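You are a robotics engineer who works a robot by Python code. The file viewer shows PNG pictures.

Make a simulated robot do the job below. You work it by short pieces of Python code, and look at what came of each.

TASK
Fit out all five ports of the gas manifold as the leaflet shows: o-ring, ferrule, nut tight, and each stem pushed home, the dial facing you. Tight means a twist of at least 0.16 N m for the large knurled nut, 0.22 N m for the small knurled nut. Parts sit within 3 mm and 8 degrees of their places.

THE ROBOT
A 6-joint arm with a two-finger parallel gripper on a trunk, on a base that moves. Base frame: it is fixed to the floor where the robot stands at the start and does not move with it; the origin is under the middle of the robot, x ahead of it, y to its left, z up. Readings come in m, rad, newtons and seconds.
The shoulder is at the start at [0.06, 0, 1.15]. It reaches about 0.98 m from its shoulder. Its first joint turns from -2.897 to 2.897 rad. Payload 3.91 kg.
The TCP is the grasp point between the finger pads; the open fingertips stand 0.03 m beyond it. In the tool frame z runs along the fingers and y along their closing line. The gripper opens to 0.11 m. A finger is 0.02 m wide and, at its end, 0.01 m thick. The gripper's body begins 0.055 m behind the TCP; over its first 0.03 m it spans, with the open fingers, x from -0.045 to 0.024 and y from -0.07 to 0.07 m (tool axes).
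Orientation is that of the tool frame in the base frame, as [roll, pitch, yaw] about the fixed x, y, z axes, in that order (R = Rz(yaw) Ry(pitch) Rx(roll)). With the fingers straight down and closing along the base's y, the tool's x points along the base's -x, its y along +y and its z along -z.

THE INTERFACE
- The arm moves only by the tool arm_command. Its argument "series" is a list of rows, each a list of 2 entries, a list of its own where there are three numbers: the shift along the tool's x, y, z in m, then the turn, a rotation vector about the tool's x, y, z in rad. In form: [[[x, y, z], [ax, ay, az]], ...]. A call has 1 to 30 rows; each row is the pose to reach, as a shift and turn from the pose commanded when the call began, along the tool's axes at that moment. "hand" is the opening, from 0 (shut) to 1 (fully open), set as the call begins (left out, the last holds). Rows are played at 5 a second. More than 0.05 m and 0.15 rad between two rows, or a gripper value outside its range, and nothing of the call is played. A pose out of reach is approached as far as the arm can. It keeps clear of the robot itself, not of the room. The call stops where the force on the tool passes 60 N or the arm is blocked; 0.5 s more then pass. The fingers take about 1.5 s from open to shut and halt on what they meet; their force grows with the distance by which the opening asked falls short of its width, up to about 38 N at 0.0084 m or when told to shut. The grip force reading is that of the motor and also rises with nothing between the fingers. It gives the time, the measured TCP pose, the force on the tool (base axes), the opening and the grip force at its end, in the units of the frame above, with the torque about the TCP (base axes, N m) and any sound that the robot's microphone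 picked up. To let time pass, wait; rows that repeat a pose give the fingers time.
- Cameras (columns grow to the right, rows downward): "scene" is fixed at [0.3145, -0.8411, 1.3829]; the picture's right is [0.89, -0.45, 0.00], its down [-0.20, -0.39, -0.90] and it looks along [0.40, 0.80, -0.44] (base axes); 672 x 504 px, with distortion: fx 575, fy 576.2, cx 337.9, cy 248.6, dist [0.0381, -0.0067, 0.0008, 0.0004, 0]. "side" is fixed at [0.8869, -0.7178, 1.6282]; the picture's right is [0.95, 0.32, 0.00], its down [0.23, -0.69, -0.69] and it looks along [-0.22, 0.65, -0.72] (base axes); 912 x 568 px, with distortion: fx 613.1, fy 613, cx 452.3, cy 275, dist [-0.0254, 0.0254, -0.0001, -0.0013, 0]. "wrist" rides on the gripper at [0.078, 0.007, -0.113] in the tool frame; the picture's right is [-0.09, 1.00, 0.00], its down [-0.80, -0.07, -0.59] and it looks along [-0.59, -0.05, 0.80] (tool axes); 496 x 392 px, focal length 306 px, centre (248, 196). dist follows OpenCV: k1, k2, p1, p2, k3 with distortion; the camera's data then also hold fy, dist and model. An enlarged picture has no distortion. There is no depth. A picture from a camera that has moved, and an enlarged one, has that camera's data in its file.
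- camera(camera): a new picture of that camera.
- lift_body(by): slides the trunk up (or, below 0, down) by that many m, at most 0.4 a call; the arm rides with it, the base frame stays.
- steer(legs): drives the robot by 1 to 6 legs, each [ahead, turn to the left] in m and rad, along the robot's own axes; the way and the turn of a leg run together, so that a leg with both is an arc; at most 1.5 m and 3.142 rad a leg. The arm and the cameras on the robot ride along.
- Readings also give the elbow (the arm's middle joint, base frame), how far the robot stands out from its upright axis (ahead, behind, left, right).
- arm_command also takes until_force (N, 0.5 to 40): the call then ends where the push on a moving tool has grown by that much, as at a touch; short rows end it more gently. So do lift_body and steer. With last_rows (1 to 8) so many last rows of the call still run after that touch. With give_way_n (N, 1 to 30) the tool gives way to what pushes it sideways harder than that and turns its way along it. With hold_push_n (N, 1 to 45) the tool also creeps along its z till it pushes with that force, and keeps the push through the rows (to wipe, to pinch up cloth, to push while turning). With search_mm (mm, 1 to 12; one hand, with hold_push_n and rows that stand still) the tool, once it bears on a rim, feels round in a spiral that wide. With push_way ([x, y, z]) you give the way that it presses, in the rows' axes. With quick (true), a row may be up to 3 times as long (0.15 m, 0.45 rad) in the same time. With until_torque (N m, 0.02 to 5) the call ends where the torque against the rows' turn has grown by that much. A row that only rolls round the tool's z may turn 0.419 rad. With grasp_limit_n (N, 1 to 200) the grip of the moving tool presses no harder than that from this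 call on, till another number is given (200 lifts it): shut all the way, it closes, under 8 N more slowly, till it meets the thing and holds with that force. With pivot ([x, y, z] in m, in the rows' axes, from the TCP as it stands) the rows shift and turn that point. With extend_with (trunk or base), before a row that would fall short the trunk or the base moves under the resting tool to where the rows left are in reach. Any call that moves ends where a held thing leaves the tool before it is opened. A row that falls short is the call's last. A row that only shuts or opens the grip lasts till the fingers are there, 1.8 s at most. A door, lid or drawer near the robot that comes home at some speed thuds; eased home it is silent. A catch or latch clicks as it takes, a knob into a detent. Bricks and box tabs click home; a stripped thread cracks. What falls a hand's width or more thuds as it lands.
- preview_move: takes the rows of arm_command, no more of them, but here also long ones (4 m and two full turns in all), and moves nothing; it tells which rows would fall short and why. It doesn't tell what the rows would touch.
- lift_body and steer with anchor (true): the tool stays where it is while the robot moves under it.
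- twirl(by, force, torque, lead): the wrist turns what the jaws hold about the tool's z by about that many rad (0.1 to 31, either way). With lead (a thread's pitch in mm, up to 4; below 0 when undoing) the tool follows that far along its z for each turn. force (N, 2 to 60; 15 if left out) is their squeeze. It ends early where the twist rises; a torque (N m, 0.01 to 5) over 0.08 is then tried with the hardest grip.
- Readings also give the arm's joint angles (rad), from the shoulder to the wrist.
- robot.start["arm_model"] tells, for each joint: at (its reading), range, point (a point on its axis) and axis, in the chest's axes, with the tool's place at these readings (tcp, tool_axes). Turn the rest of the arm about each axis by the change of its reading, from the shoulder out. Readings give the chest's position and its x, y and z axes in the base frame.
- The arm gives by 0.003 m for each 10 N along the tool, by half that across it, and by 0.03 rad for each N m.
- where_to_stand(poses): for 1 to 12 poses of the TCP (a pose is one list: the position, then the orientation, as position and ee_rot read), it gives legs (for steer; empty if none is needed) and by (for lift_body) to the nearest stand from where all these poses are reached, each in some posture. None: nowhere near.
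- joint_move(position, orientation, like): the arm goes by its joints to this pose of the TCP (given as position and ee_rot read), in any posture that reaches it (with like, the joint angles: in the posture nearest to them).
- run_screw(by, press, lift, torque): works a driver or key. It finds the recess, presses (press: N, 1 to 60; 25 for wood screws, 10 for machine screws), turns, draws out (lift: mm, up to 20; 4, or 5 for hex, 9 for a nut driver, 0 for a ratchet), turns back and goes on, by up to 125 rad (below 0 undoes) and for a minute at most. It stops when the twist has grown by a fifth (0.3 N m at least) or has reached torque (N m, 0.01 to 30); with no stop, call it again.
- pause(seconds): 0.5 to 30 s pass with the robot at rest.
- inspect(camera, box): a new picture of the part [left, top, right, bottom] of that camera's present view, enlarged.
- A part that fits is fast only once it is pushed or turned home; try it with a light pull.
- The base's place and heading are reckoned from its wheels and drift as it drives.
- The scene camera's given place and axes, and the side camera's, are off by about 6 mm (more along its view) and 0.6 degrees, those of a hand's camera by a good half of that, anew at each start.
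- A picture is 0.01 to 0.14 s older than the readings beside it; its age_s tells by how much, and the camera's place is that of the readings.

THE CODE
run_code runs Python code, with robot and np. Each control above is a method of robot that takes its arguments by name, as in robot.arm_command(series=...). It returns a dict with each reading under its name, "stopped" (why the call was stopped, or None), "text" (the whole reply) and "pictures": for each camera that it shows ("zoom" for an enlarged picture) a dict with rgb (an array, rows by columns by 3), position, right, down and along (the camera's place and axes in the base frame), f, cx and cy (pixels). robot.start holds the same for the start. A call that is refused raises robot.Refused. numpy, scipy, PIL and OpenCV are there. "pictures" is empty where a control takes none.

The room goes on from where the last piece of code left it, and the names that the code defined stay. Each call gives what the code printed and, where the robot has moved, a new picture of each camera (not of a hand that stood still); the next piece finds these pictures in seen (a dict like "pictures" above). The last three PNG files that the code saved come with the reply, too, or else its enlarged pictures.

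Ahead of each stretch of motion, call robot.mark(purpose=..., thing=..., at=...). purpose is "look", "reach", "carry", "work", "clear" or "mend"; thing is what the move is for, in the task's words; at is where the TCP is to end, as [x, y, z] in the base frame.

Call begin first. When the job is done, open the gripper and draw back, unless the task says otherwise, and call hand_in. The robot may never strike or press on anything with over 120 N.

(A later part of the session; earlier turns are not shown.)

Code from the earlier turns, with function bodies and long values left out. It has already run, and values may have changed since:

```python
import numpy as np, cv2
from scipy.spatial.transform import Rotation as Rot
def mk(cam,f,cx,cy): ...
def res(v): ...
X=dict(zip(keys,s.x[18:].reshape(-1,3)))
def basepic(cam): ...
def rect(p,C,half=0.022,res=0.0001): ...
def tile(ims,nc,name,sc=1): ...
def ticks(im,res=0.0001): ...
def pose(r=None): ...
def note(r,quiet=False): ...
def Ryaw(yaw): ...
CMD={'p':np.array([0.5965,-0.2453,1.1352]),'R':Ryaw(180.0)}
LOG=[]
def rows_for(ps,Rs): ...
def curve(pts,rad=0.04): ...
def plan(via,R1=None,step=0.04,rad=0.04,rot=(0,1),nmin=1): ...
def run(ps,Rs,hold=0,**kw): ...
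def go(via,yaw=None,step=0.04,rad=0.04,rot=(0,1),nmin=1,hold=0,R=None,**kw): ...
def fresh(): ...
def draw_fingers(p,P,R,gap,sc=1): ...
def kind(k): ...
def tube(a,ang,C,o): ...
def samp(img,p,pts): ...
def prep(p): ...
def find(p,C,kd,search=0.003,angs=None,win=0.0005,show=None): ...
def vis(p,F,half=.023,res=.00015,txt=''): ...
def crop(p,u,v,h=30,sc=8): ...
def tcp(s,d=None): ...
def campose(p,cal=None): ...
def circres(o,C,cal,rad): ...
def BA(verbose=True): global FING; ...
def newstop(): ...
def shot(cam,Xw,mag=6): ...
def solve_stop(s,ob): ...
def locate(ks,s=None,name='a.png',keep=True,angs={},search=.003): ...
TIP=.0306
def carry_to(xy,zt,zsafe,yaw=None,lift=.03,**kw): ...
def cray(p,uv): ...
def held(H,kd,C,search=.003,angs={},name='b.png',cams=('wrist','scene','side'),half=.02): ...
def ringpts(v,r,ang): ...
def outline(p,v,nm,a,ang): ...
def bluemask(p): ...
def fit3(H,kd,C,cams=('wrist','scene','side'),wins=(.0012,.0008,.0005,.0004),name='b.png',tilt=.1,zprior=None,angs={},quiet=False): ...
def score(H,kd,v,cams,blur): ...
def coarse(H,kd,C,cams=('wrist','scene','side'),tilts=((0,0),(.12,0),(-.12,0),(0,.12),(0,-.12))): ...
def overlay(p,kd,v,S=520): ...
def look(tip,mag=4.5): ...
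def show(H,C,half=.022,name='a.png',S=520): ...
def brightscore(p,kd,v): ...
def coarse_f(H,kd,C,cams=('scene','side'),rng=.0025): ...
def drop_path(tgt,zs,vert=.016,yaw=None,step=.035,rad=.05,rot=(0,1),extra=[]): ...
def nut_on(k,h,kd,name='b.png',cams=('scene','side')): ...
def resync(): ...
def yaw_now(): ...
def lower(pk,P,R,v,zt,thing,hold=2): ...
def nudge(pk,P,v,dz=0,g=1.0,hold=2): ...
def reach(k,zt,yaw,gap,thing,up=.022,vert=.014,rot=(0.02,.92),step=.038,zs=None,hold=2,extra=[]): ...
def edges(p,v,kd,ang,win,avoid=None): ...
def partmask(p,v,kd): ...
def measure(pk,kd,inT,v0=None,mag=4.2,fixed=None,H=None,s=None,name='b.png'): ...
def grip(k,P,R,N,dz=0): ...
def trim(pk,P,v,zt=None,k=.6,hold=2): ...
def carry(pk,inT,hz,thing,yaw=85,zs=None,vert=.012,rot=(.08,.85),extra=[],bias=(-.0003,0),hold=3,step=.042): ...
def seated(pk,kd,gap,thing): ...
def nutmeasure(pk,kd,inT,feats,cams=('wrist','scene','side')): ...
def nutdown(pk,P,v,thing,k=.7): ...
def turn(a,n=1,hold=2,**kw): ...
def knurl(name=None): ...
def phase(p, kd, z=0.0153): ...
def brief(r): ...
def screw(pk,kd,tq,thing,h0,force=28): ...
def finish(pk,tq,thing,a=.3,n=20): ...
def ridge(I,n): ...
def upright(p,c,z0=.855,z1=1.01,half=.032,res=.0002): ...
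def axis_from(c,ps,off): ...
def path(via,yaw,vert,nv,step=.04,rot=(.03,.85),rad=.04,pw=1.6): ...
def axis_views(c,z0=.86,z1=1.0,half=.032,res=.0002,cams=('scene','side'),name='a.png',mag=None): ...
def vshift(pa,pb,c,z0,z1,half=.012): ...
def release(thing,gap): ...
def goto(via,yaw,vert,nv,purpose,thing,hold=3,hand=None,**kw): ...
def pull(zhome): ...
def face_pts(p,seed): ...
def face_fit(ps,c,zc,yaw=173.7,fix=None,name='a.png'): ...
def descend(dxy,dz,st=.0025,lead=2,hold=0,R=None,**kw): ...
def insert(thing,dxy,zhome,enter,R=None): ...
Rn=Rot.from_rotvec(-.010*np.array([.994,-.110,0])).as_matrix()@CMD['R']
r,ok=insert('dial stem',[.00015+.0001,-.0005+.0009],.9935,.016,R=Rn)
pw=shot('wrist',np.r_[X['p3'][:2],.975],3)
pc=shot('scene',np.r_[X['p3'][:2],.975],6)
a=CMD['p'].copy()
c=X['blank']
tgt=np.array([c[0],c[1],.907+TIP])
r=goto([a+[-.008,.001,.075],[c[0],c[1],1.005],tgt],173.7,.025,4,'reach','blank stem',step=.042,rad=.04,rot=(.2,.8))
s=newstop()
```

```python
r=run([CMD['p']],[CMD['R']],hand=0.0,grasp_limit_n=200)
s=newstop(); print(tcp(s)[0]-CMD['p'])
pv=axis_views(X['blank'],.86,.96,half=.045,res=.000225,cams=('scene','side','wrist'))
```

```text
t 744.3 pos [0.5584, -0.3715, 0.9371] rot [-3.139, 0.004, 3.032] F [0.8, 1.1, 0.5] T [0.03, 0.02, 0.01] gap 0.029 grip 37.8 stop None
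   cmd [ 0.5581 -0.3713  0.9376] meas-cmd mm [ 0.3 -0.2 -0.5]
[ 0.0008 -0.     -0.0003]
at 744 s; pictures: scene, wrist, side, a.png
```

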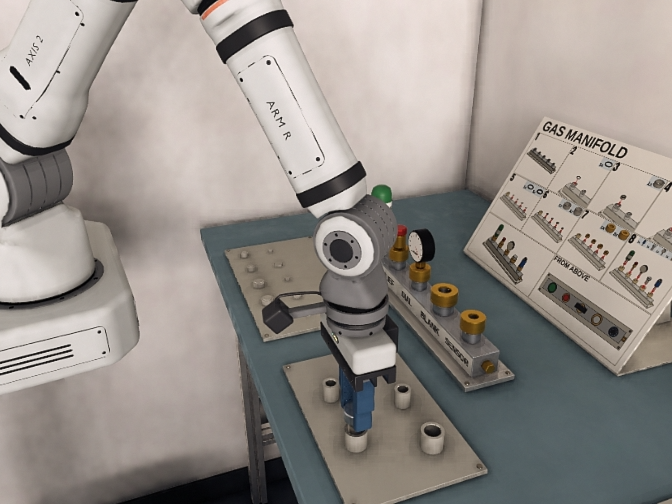

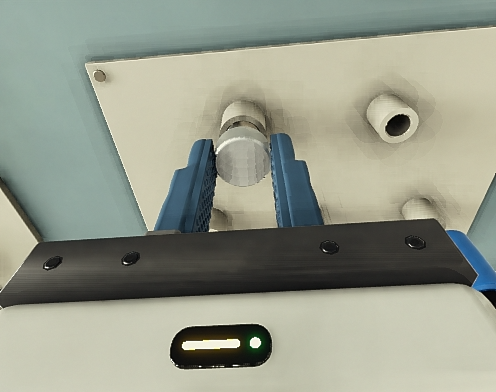

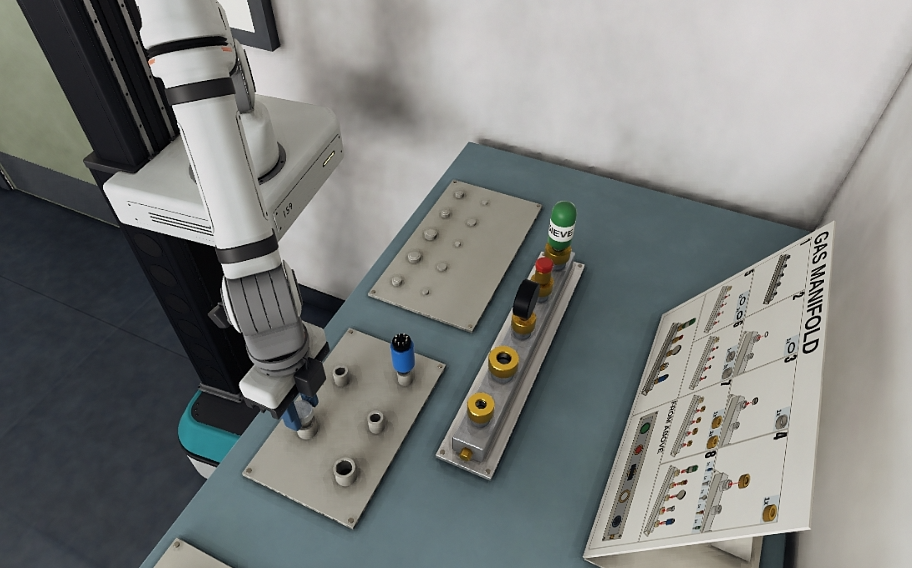

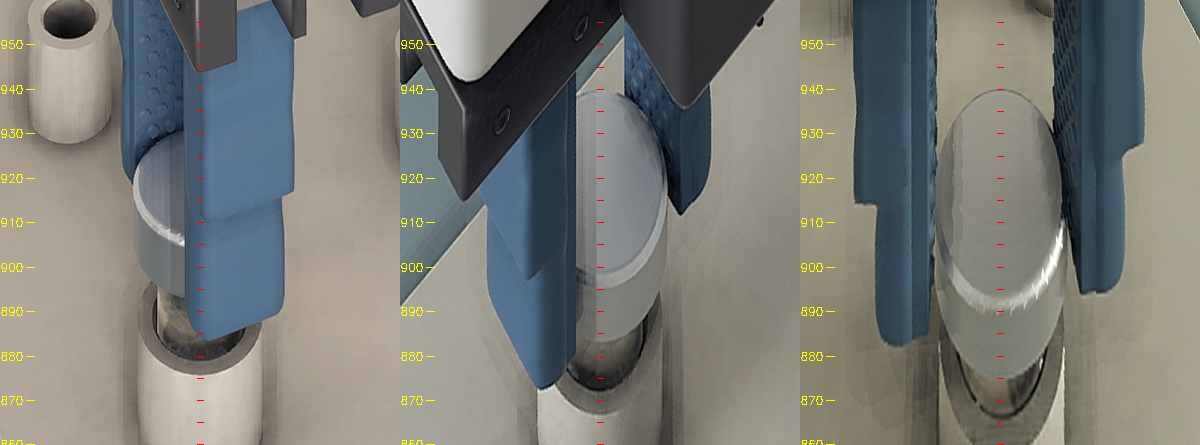

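```python
a=CMD['p'].copy(); c=X['p4']; tgt=np.array([c[0]+.0001,c[1]-.0002,0.9411+.005+(a[2]-.8654)])
r=goto([a+[0,0,.12],[tgt[0],tgt[1],1.06],tgt],173.7,.015,4,'carry','blank stem',step=.04,rad=.045)
s=newstop(); print(tcp(s)[0]-CMD['p'])
pv=axis_views(X['p4'],.91,1.01,half=.025,res=.000125,cams=('scene','side','wrist'),mag=5)
```

```text
t 748.4 pos [0.7917, -0.2204, 1.0188] rot [-3.139, 0.002, 3.032] F [0.1, -0.6, -1.4] T [0.0, -0.02, 0.02] gap 0.029 grip 37.7 stop None
   cmd [ 0.7931 -0.2215  1.0183] meas-cmd mm [-1.4  1.1  0.5]
[-0.001   0.0003 -0.0003]
at 748 s; pictures: scene, wrist, side, a.png
```

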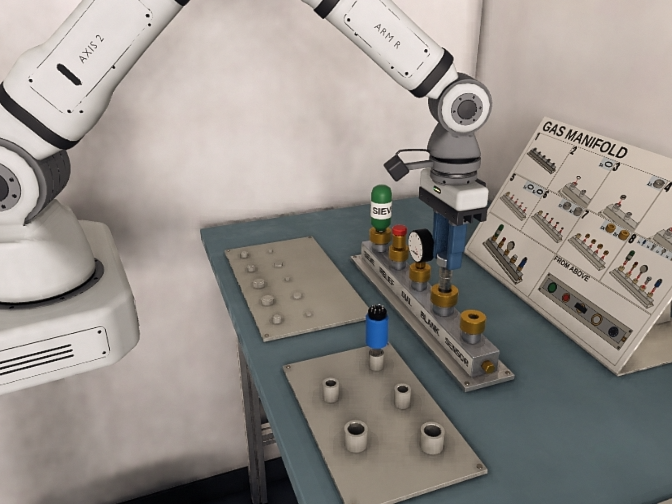

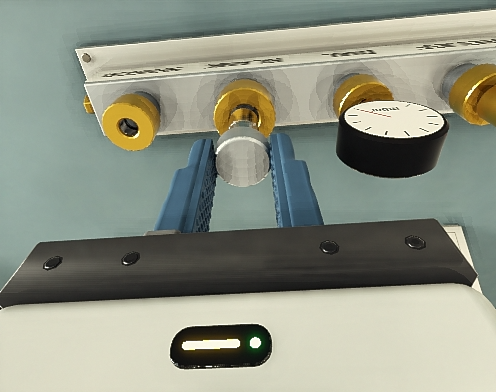

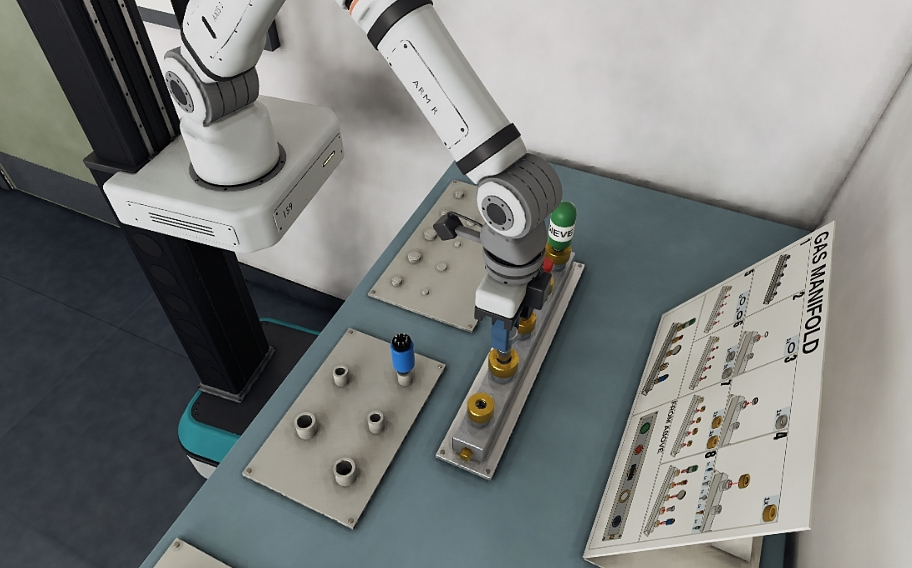

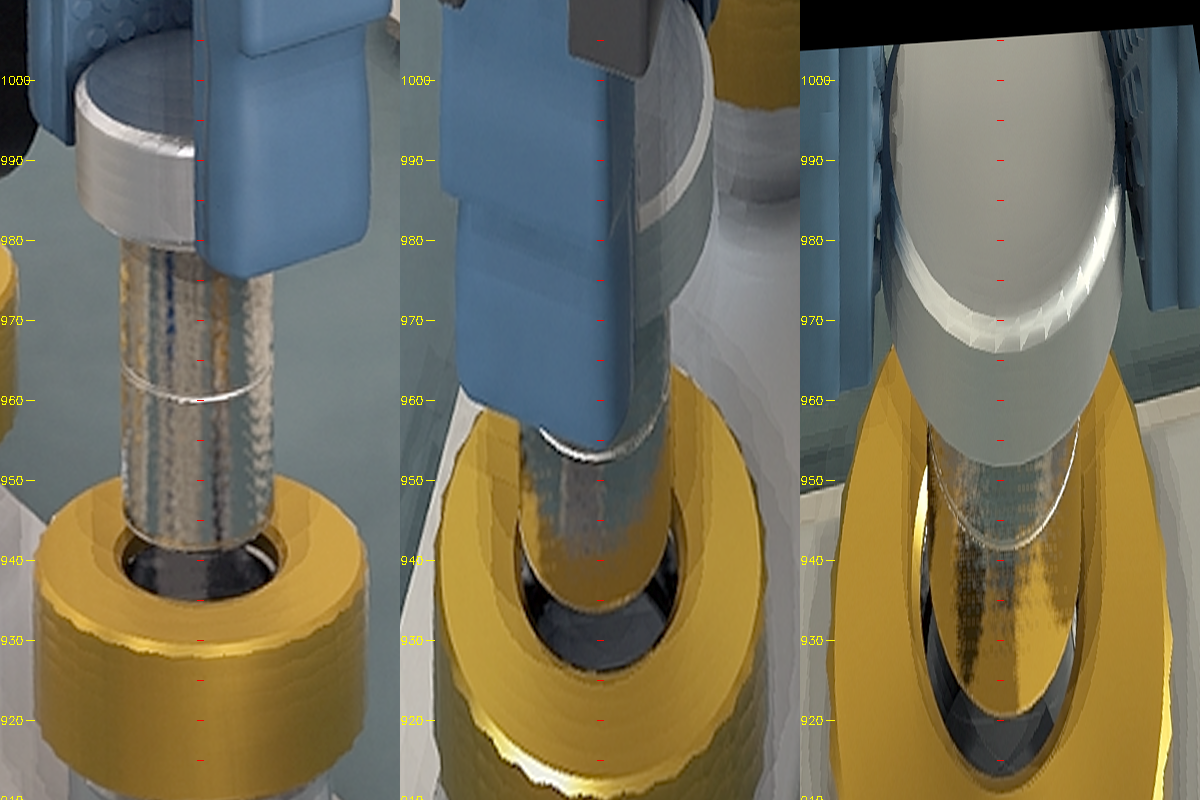

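```python
r,ok=insert('blank stem',[.0002,.0003],.9754,.016)
print(ok,r.get('mean force'))
s=newstop(); print(tcp(s)[0])
pv=axis_views(X['p4'],.91,.99,half=.03,res=.00015,cams=('scene','side','wrist'),mag=4)
```

```text
t 750.4 pos [0.7929, -0.2195, 1.0025] rot [-3.139, 0.002, 3.032] F [-0.8, 0.6, -0.7] T [0.0, 0.01, 0.01] gap 0.029 grip 38.3 stop None
   cmd [ 0.7933 -0.2212  1.0023] meas-cmd mm [-0.4  1.7  0.2]
t 753.0 pos [0.7933, -0.2217, 0.9973] rot [-3.14, 0.004, 3.032] F [-3.2, 1.4, 3.1] T [0.0, 0.12, -0.01] gap 0.029 grip 37.4 stop stopped in row 10: the force on the tool changed by as much as was asked; the commanded pose now lies on the row's line, as far along as the tool got
STOPPED clock: 753.0
position: [0.7933, -0.2217, 0.9973]
ee_rot: [-3.14, 0.004, 3.032]
wrist_force: [-3.2, 1.4, 3.1]
ft_torque: [0.0, 0.12, -0.01]
finger_gap: 0.029
gripper_force: 37.4
joint angles: [0.387, 0.714, 0.0, 1.606, -0.002, 0.819, -0.276]
elbow: [0.5207, -0.1083, 1.426]
joints allow a turn about the tool's z of: [3.142, -2.618]
trunk travel left (down, up): [-0.575, 0.035]
robot x, y, heading: [0.1903, 0.0024, -0.001]
stands out: [0.66, 0.26, 0.263, 0.28]
chest position: [0.1906, 0.0008, 1.1498]
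chest axes: [[1.0, -0.0002, 0.0002], [0.0002, 1.0, -0.0001], [-0.0002, 0.0001, 1.0]]
stopped in row 10: the force on the tool changed by as much as was asked; the commanded pose now lies on the row's line, as far along as the tool got
   cmd [ 0.7933 -0.2217  0.9973] meas-cmd mm [0. 0. 0.]
False None
[ 0.793  -0.2221  0.9975]
at 753 s; pictures: scene, wrist, side, a.png
```

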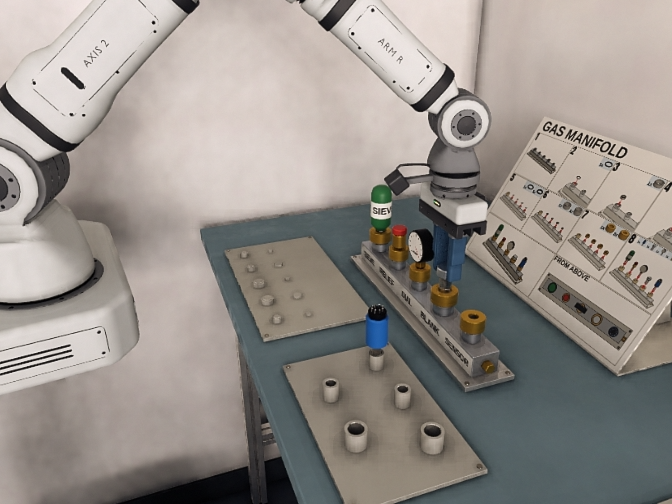

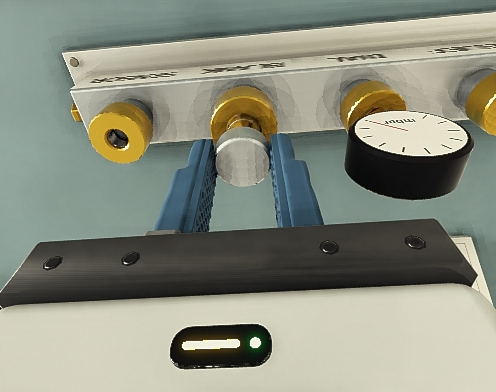

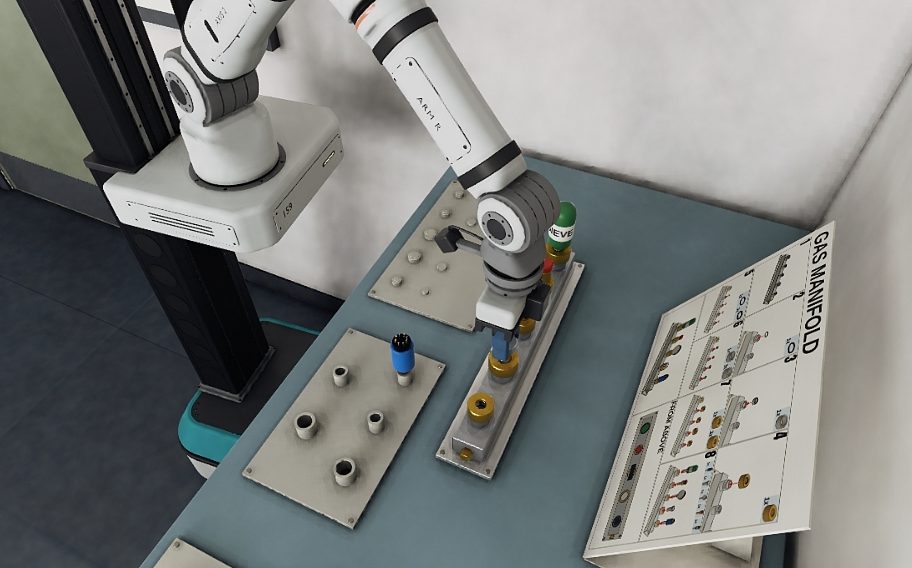

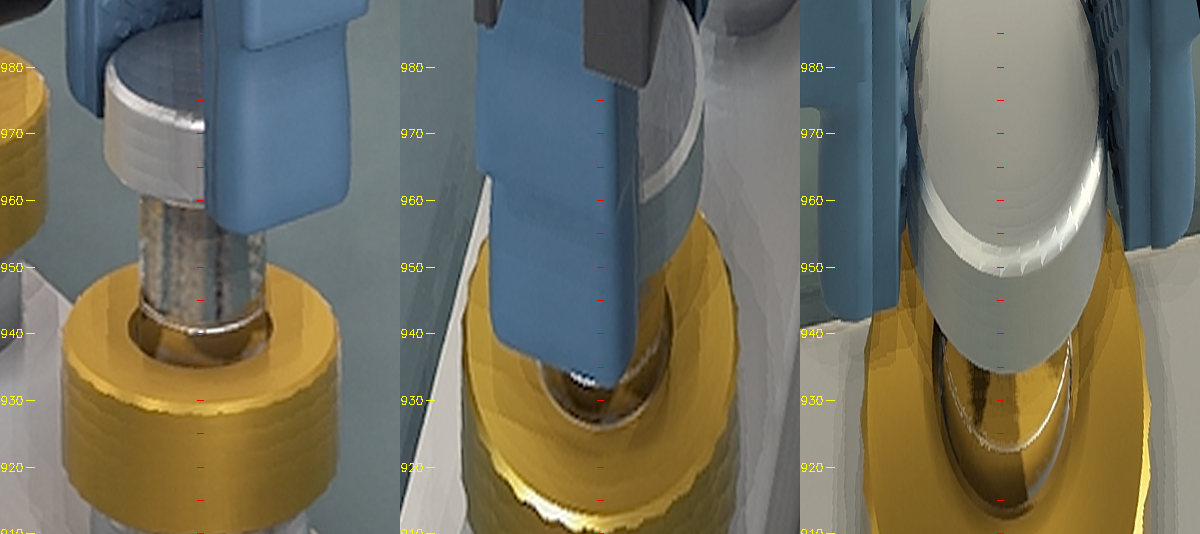

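```python
pc=shot('scene',np.r_[X['p4'][:2],.948],6); pw=shot('wrist',np.r_[X['p4'][:2],.945],6); pd=shot('side',np.r_[X['p4'][:2],.945],6)
tile([upright(p,X['p4'][:2],.915,.975,.024,.00008) for p in (pc,pw)],2,'a.png')
tile([rect(p,np.r_[X['p4'][:2],.9411],.024,.00008) for p in (pw,pd)],2,'b.png')
for l in LOG[-14:]: print(np.round(l[0],4),l[2])
```

```text
[ 0.8103 -0.0619  0.9824] [0.8096, -0.0617, 0.9796]
[ 0.8103 -0.0619  0.9824] [0.8107, -0.0618, 0.9806]
[ 0.6466 -0.3358  0.9556] [0.6452, -0.3343, 0.956]
[ 0.6473 -0.3369  0.9556] [0.6477, -0.3366, 0.9558]
[ 0.8017 -0.1427  1.0362] [0.8033, -0.142, 1.0371]
[ 0.802  -0.1423  1.0202] [0.8031, -0.1414, 1.0182]
[ 0.802  -0.1423  0.9855] [0.8027, -0.1411, 0.9945]
[ 0.802  -0.1423  0.9956] [0.8028, -0.1411, 0.9945]
[ 0.802  -0.1423  0.9956] [0.8026, -0.1438, 0.9957]
[ 0.5581 -0.3713  0.9376] [0.5582, -0.3714, 0.9374]
[ 0.5581 -0.3713  0.9376] [0.5584, -0.3715, 0.9371]
[ 0.7931 -0.2215  1.0183] [0.7917, -0.2204, 1.0188]
[ 0.7933 -0.2212  1.0023] [0.7929, -0.2195, 1.0025]
[ 0.7933 -0.2217  0.9973] [0.7933, -0.2217, 0.9973]
at 753 s; pictures: a.png, b.png
```

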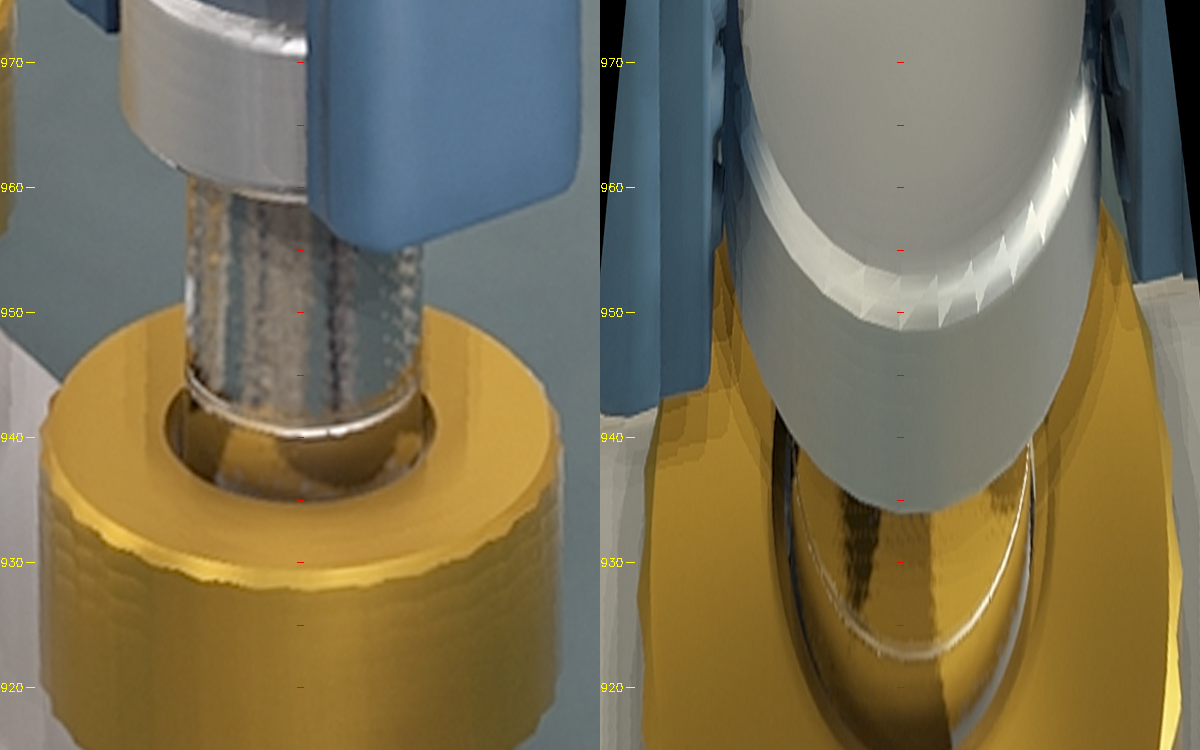

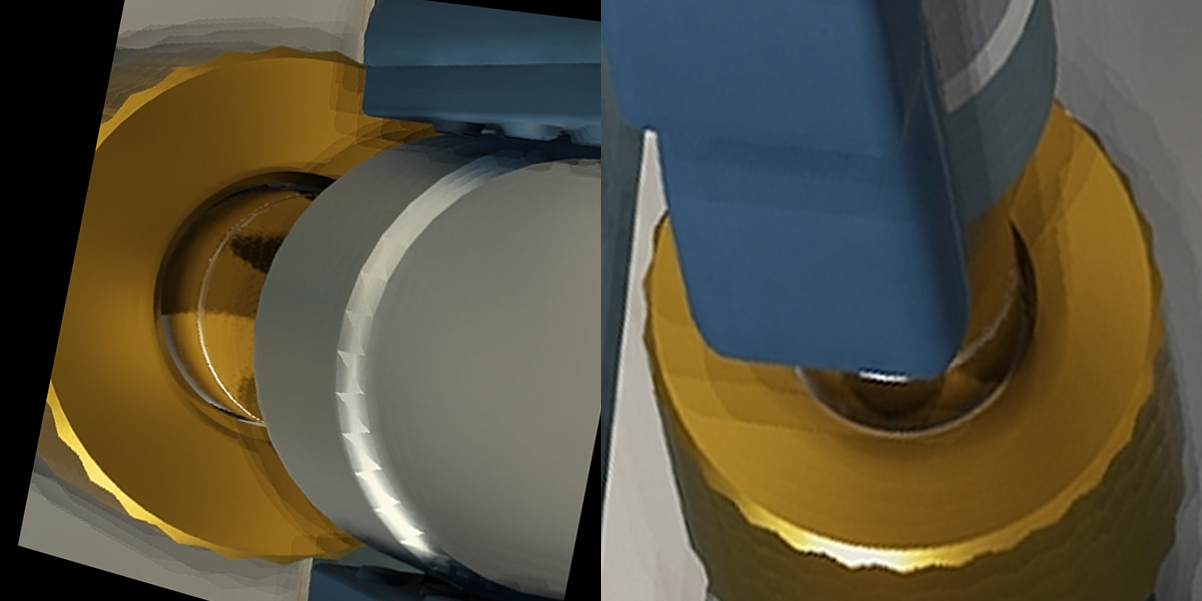

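```python
print(CMD['p'])
a=CMD['p'].copy(); d=np.array([-.0004,.00045,0])
robot.mark(purpose='mend',thing='blank stem',at=[a[0]+d[0],a[1]+d[1],.9754])
zs=[.0015,.0015]+list(-np.arange(.0005,a[2]-.9754+.008+.001,.002))
ps=[a+d+[0,0,z] for z in zs]
r=run(ps,[CMD['R']]*len(ps),hold=2,until_force=24)
if r['stopped']: CMD['p'][:2]=(a+d)[:2]
s=newstop(); print(tcp(s)[0])
pv=axis_views(X['p4'],.91,.99,half=.03,res=.00015,cams=('scene','side','wrist'),mag=4)
```

```text
[ 0.7933 -0.2212  0.9973]
t 757.1 pos [0.7939, -0.2212, 0.9762] rot [-3.137, 0.012, 3.032] F [0.4, -0.5, 16.9] T [-0.05, -0.11, -0.02] gap 0.029 grip 38.1 stop None
SOUND clock: 757.1
position: [0.7939, -0.2212, 0.9762]
ee_rot: [-3.137, 0.012, 3.032]
wrist_force: [0.4, -0.5, 16.9]
mean force: [0.07, -0.25, 17.76]
ft_torque: [-0.05, -0.11, -0.02]
finger_gap: 0.029
gripper_force: 38.1
joint angles: [0.387, 0.747, 0.0, 1.62, -0.002, 0.763, -0.276]
elbow: [0.5267, -0.1116, 1.4174]
joints allow a turn about the tool's z of: [3.142, -2.618]
trunk travel left (down, up): [-0.575, 0.035]
robot x, y, heading: [0.1903, 0.0024, -0.001]
stands out: [0.658, 0.26, 0.263, 0.28]
chest position: [0.1895, 0.001, 1.1493]
chest axes: [[1.0, -0.0002, 0.0011], [0.0002, 1.0, -0.0004], [-0.0011, 0.0004, 1.0]]
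heard: snap
   cmd [ 0.7929 -0.2208  0.9668] meas-cmd mm [ 1.  -0.4  9.4]
[ 0.7932 -0.2212  0.9756]
at 757 s; pictures: scene, wrist, side, a.png
```

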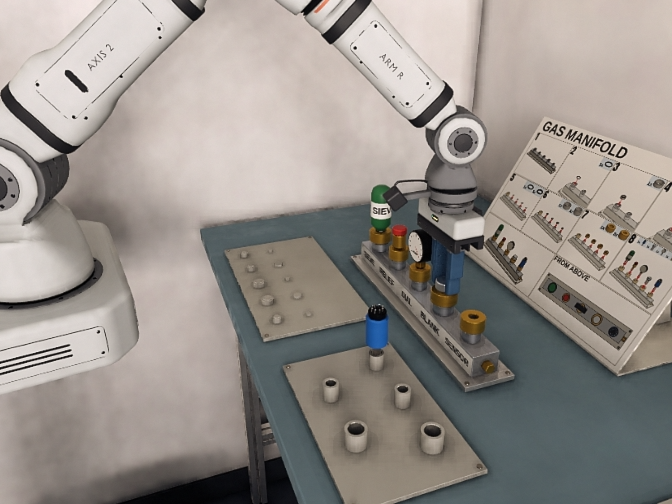

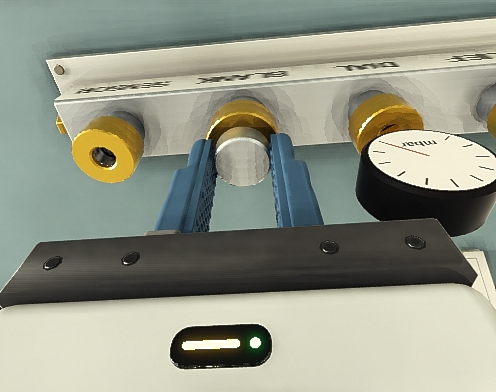

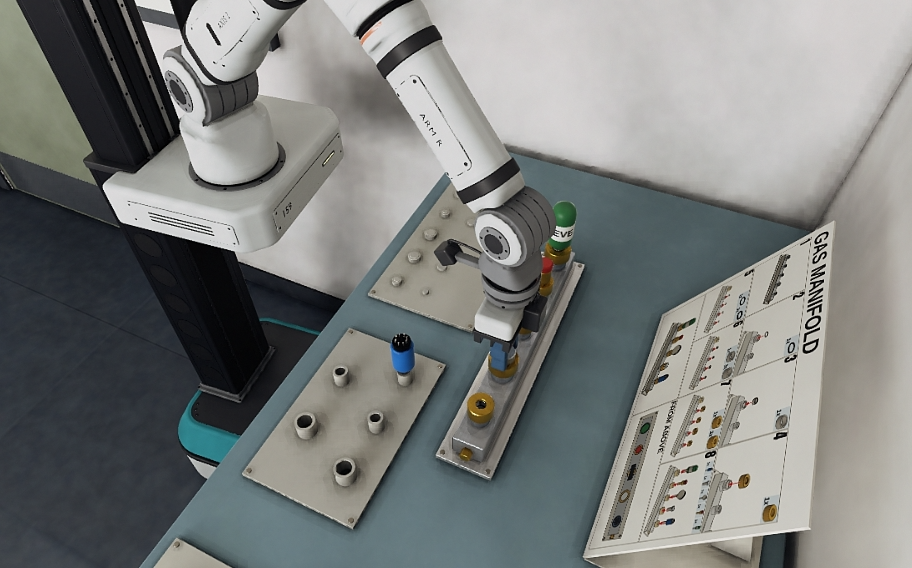

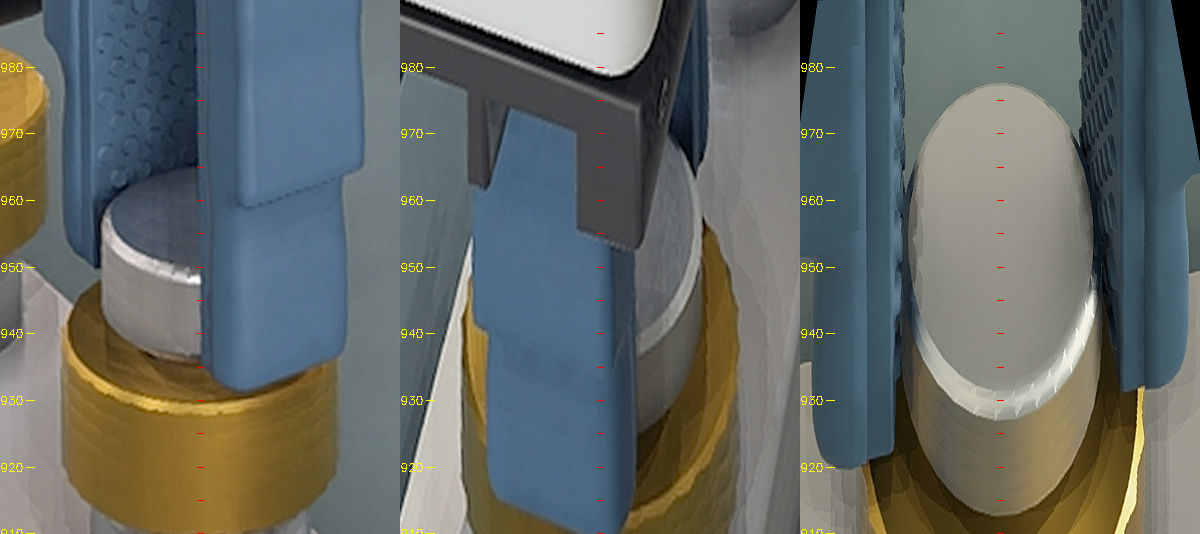

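```python
r=pull(.9756)
assert r['mean force'][2]<-2.5
r=release('blank stem',.046)
a=CMD['p'].copy(); c=X['sensor']; tgt=np.array([c[0],c[1],.912+TIP])
r=goto([a+[-.003,0,.042],[c[0],c[1],1.028],tgt],173.7,.04,5,'reach','sensor stem',step=.034,rad=.035)
s=newstop(); print(tcp(s)[0]-CMD['p'])
pv=axis_views(X['sensor'],.86,.98,half=.045,res=.000225,cams=('scene','side','wrist'))
```

```text
t 758.4 pos [0.7942, -0.2213, 0.9762] rot [-3.139, 0.005, 3.032] F [-0.8, 0.3, -5.0] T [-0.05, -0.11, -0.03] gap 0.029 grip 38.4 stop None
   cmd [ 0.7929 -0.2208  0.9778] meas-cmd mm [ 1.3 -0.5 -1.6]
pull [-0.76, -0.1, -4.56] z 0.975267507785826
t 759.2 pos [0.7946, -0.2212, 0.9781] rot [-3.139, 0.003, 3.032] F [0.2, 0.0, 0.4] T [-0.02, -0.02, -0.01] gap 0.0461 grip 0.1 stop None
   cmd [ 0.7929 -0.2208  0.9778] meas-cmd mm [ 1.7 -0.4  0.3]
t 762.5 pos [0.6558, -0.2518, 0.9428] rot [-3.141, 0.001, 3.03] F [-0.8, -0.2, -0.5] T [0.01, -0.01, 0.04] gap 0.0461 grip 0.1 stop None
   cmd [ 0.656  -0.2513  0.9426] meas-cmd mm [-0.2 -0.5  0.2]
[-0.0002 -0.0004 -0.0004]
at 763 s; pictures: scene, wrist, side, a.png
```

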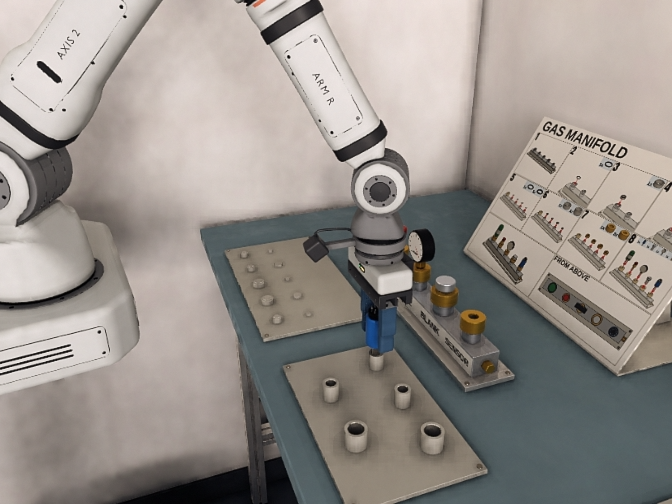

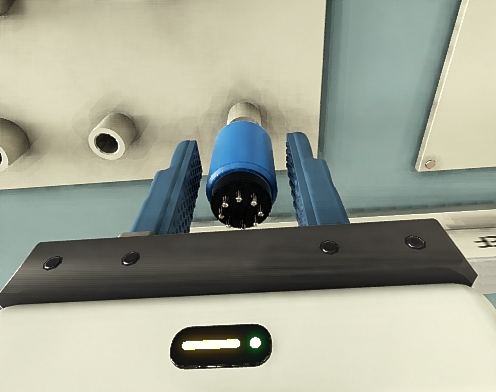

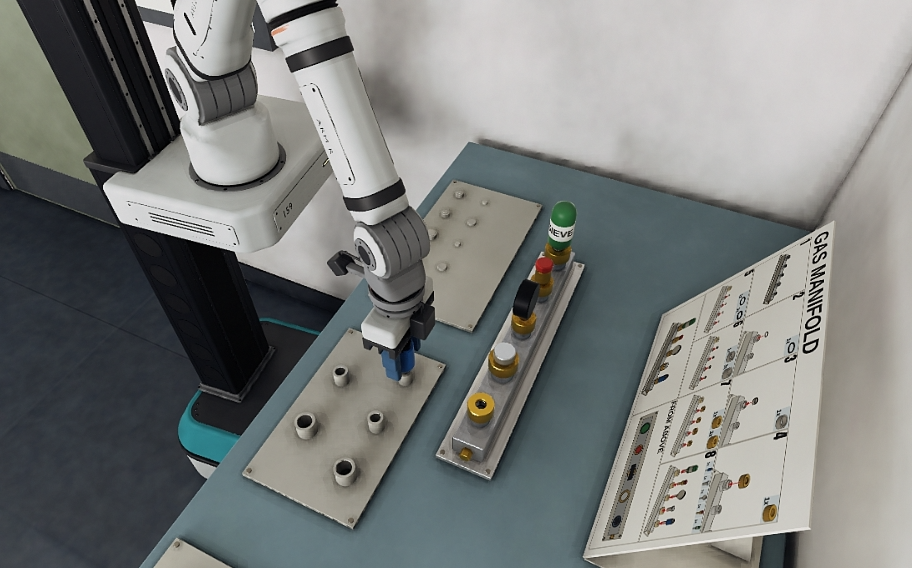

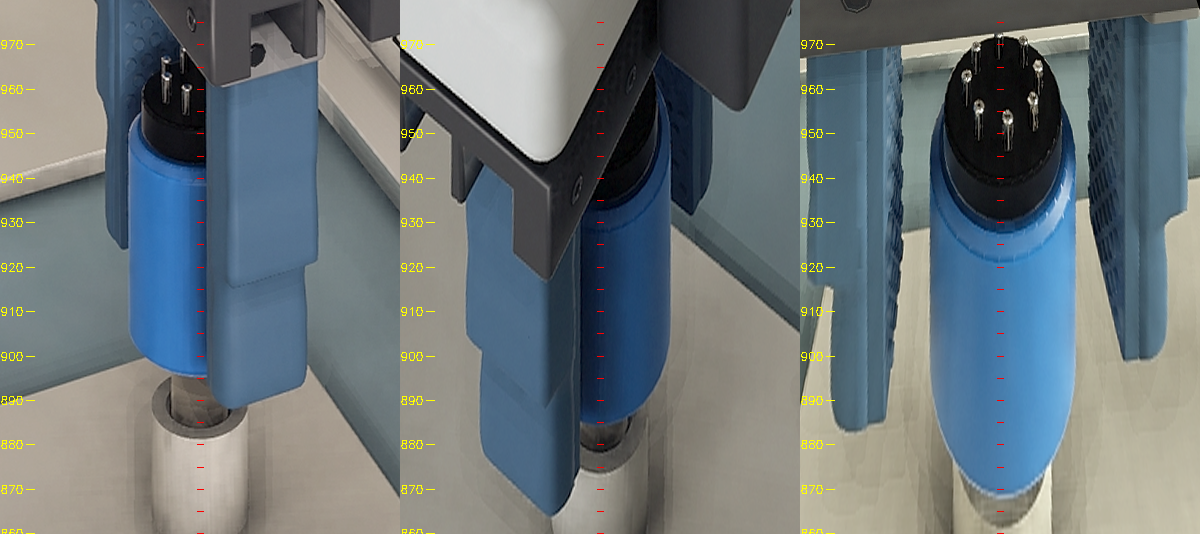

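```python
r=run([CMD['p']],[CMD['R']],hand=0.0,grasp_limit_n=200)
s=newstop(); print(tcp(s)[0]-CMD['p'])
pv=axis_views(X['sensor'],.86,.98,half=.045,res=.000225,cams=('scene','side','wrist'))
```

```text
t 763.8 pos [0.6562, -0.2518, 0.9427] rot [-3.141, 0.001, 3.03] F [-0.1, 0.3, -0.4] T [-0.03, 0.04, 0.0] gap 0.0307 grip 37.9 stop None
   cmd [ 0.656  -0.2513  0.9426] meas-cmd mm [ 0.2 -0.5  0.1]
[ 0.0002 -0.0004 -0.0004]
at 764 s; pictures: scene, wrist, side, a.png
```

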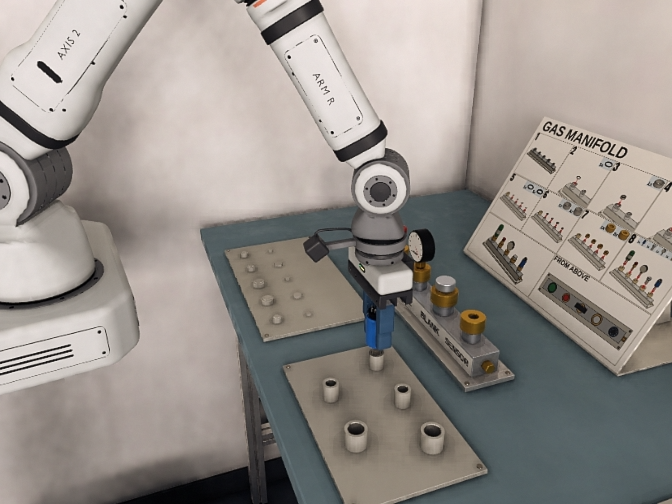

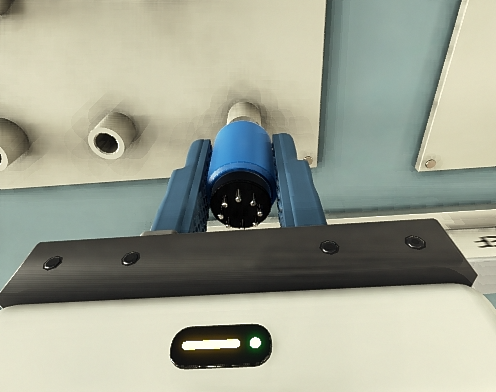

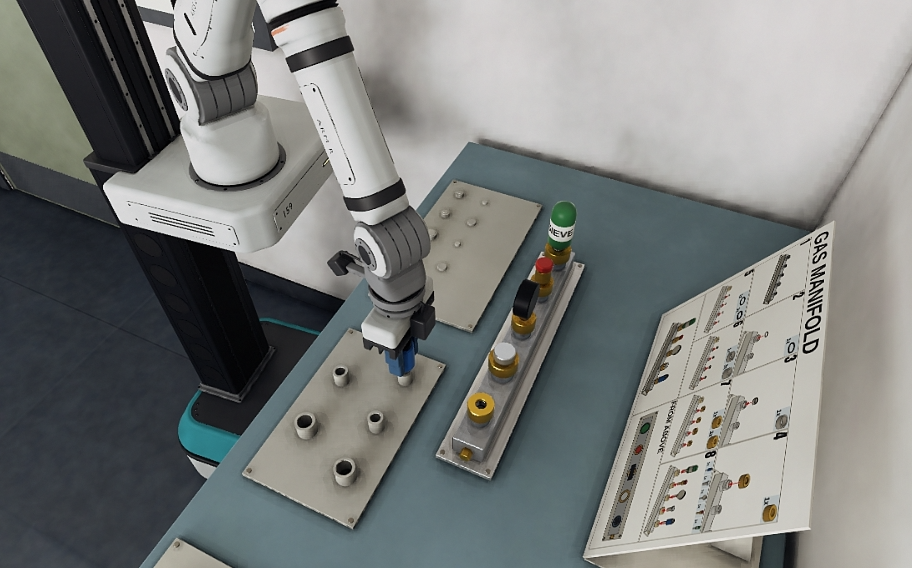

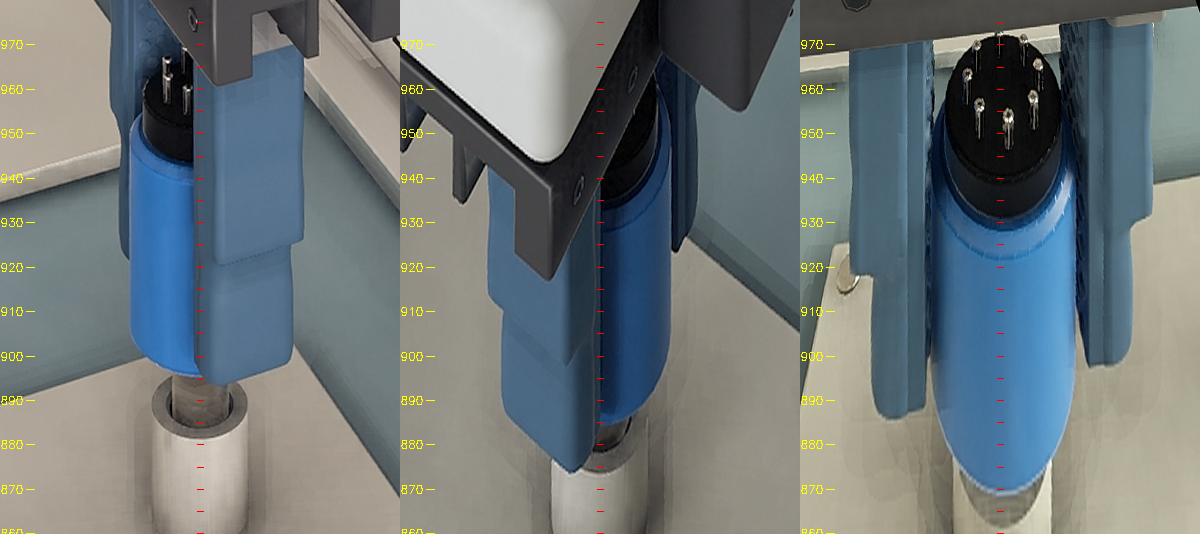

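```python
a=CMD['p'].copy(); c=X['p5']; tgt=np.array([c[0],c[1],0.941+.005+(a[2]-.8654)])
r=goto([a+[0,0,.105],[tgt[0],tgt[1],1.06],tgt],173.7,.015,4,'carry','sensor stem',step=.034,rad=.045)
s=newstop(); print(tcp(s)[0]-CMD['p'])
pv=axis_views(X['p5'],.91,1.01,half=.025,res=.000125,cams=('scene','side','wrist'),mag=5)
```

```text
t 767.1 pos [0.7841, -0.3011, 1.0225] rot [-3.141, 0.001, 3.03] F [-1.1, -0.4, -1.1] T [-0.03, -0.01, 0.03] gap 0.0307 grip 37.9 stop None
   cmd [ 0.7842 -0.3009  1.0232] meas-cmd mm [-0.1 -0.2 -0.7]
[-0.001  -0.0006 -0.0011]
at 767 s; pictures: scene, wrist, side, a.png
```

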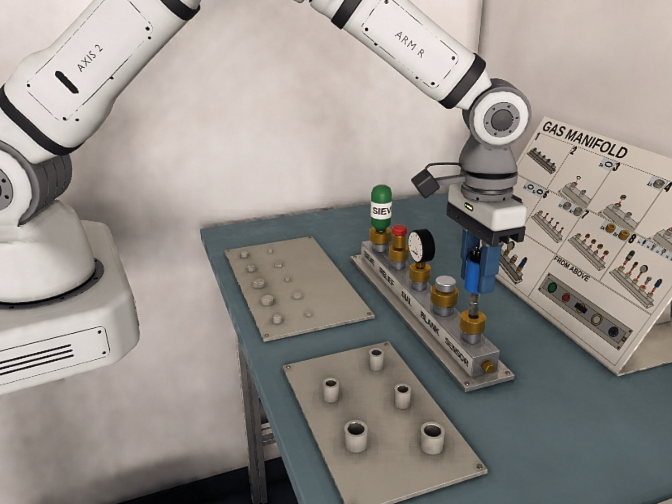

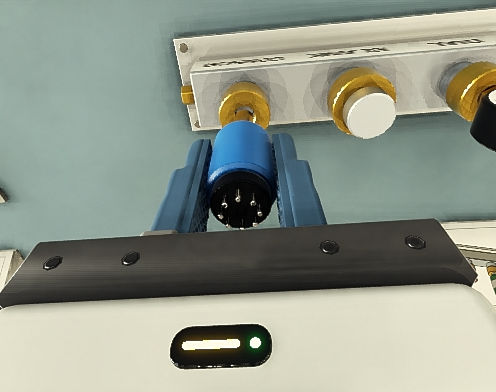

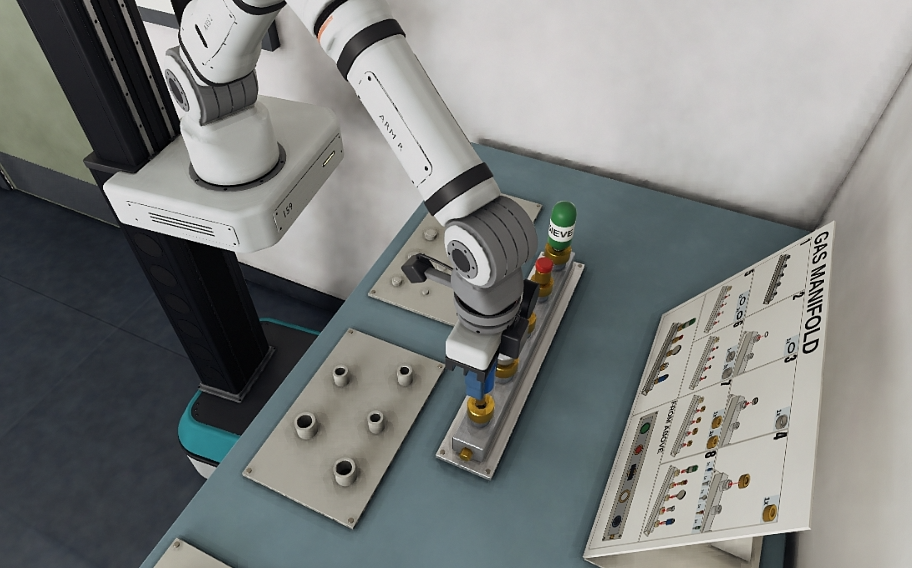

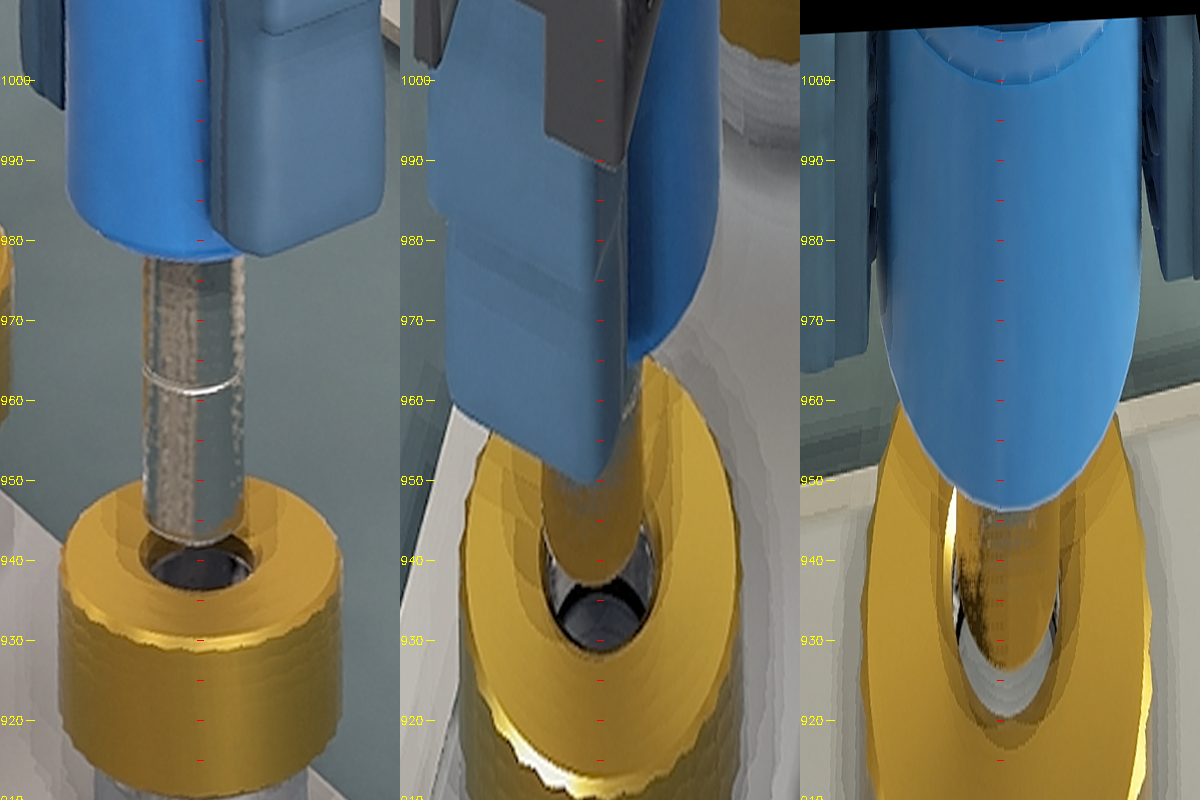

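```python
def insert(thing,dxy,zhome,enter,R=None):
    a=CMD['p'].copy(); end=[a[0]+dxy[0],a[1]+dxy[1],zhome]
    robot.mark(purpose='carry',thing=thing,at=[end[0],end[1],a[2]-enter])
    r=descend(dxy,enter,st=.0022,lead=1,R=R,until_force=7)
    if r['stopped'] is not None or r['wrist_force'][2]>4: print('CAUGHT'); return r,False
    robot.mark(purpose='work',thing=thing,at=end)
    r=descend([0,0],CMD['p'][2]-zhome+.008,st=.002,lead=1,hold=2,until_force=24)
    return r,('snap' in r['text'])
r,ok=insert('sensor stem',[.00045,0],.9803,.015)
print(ok,r.get('mean force'))
s=newstop(); print(tcp(s)[0])
pv=axis_views(X['p5'],.91,.99,half=.03,res=.00015,cams=('scene','side','wrist'),mag=4)
```

```text
t 768.8 pos [0.7843, -0.3, 1.0077] rot [-3.137, 0.002, 3.032] F [0.9, -0.7, -1.1] T [-0.07, -0.08, -0.03] gap 0.0307 grip 38.2 stop None
   cmd [ 0.7846 -0.3009  1.0082] meas-cmd mm [-0.3  0.9 -0.5]
t 773.0 pos [0.7841, -0.3, 0.9799] rot [-3.137, 0.002, 3.029] F [-1.3, 1.1, 14.8] T [0.09, 0.11, -0.01] gap 0.0307 grip 38.0 stop None
SOUND clock: 773.0
position: [0.7841, -0.3, 0.9799]
ee_rot: [-3.137, 0.002, 3.029]
wrist_force: [-1.3, 1.1, 14.8]
mean force: [-1.23, 0.5, 14.89]
ft_torque: [0.09, 0.11, -0.01]
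finger_gap: 0.0307
gripper_force: 38.0
joint angles: [0.513, 0.799, 0.0, 1.497, -0.002, 0.843, -0.4]
elbow: [0.525, -0.1512, 1.3997]
joints allow a turn about the tool's z of: [3.316, -2.618]
trunk travel left (down, up): [-0.575, 0.035]
robot x, y, heading: [0.1903, 0.0024, -0.001]
stands out: [0.653, 0.26, 0.263, 0.36]
chest position: [0.1901, 0.0019, 1.15]
chest axes: [[1.0, -0.0002, 0.001], [0.0002, 1.0, -0.0005], [-0.001, 0.0005, 1.0]]
heard: snap
   cmd [ 0.7846 -0.3009  0.9723] meas-cmd mm [-0.5  0.9  7.6]
True [-1.23, 0.5, 14.89]
[ 0.7837 -0.3001  0.9799]
at 773 s; pictures: scene, wrist, side, a.png
```

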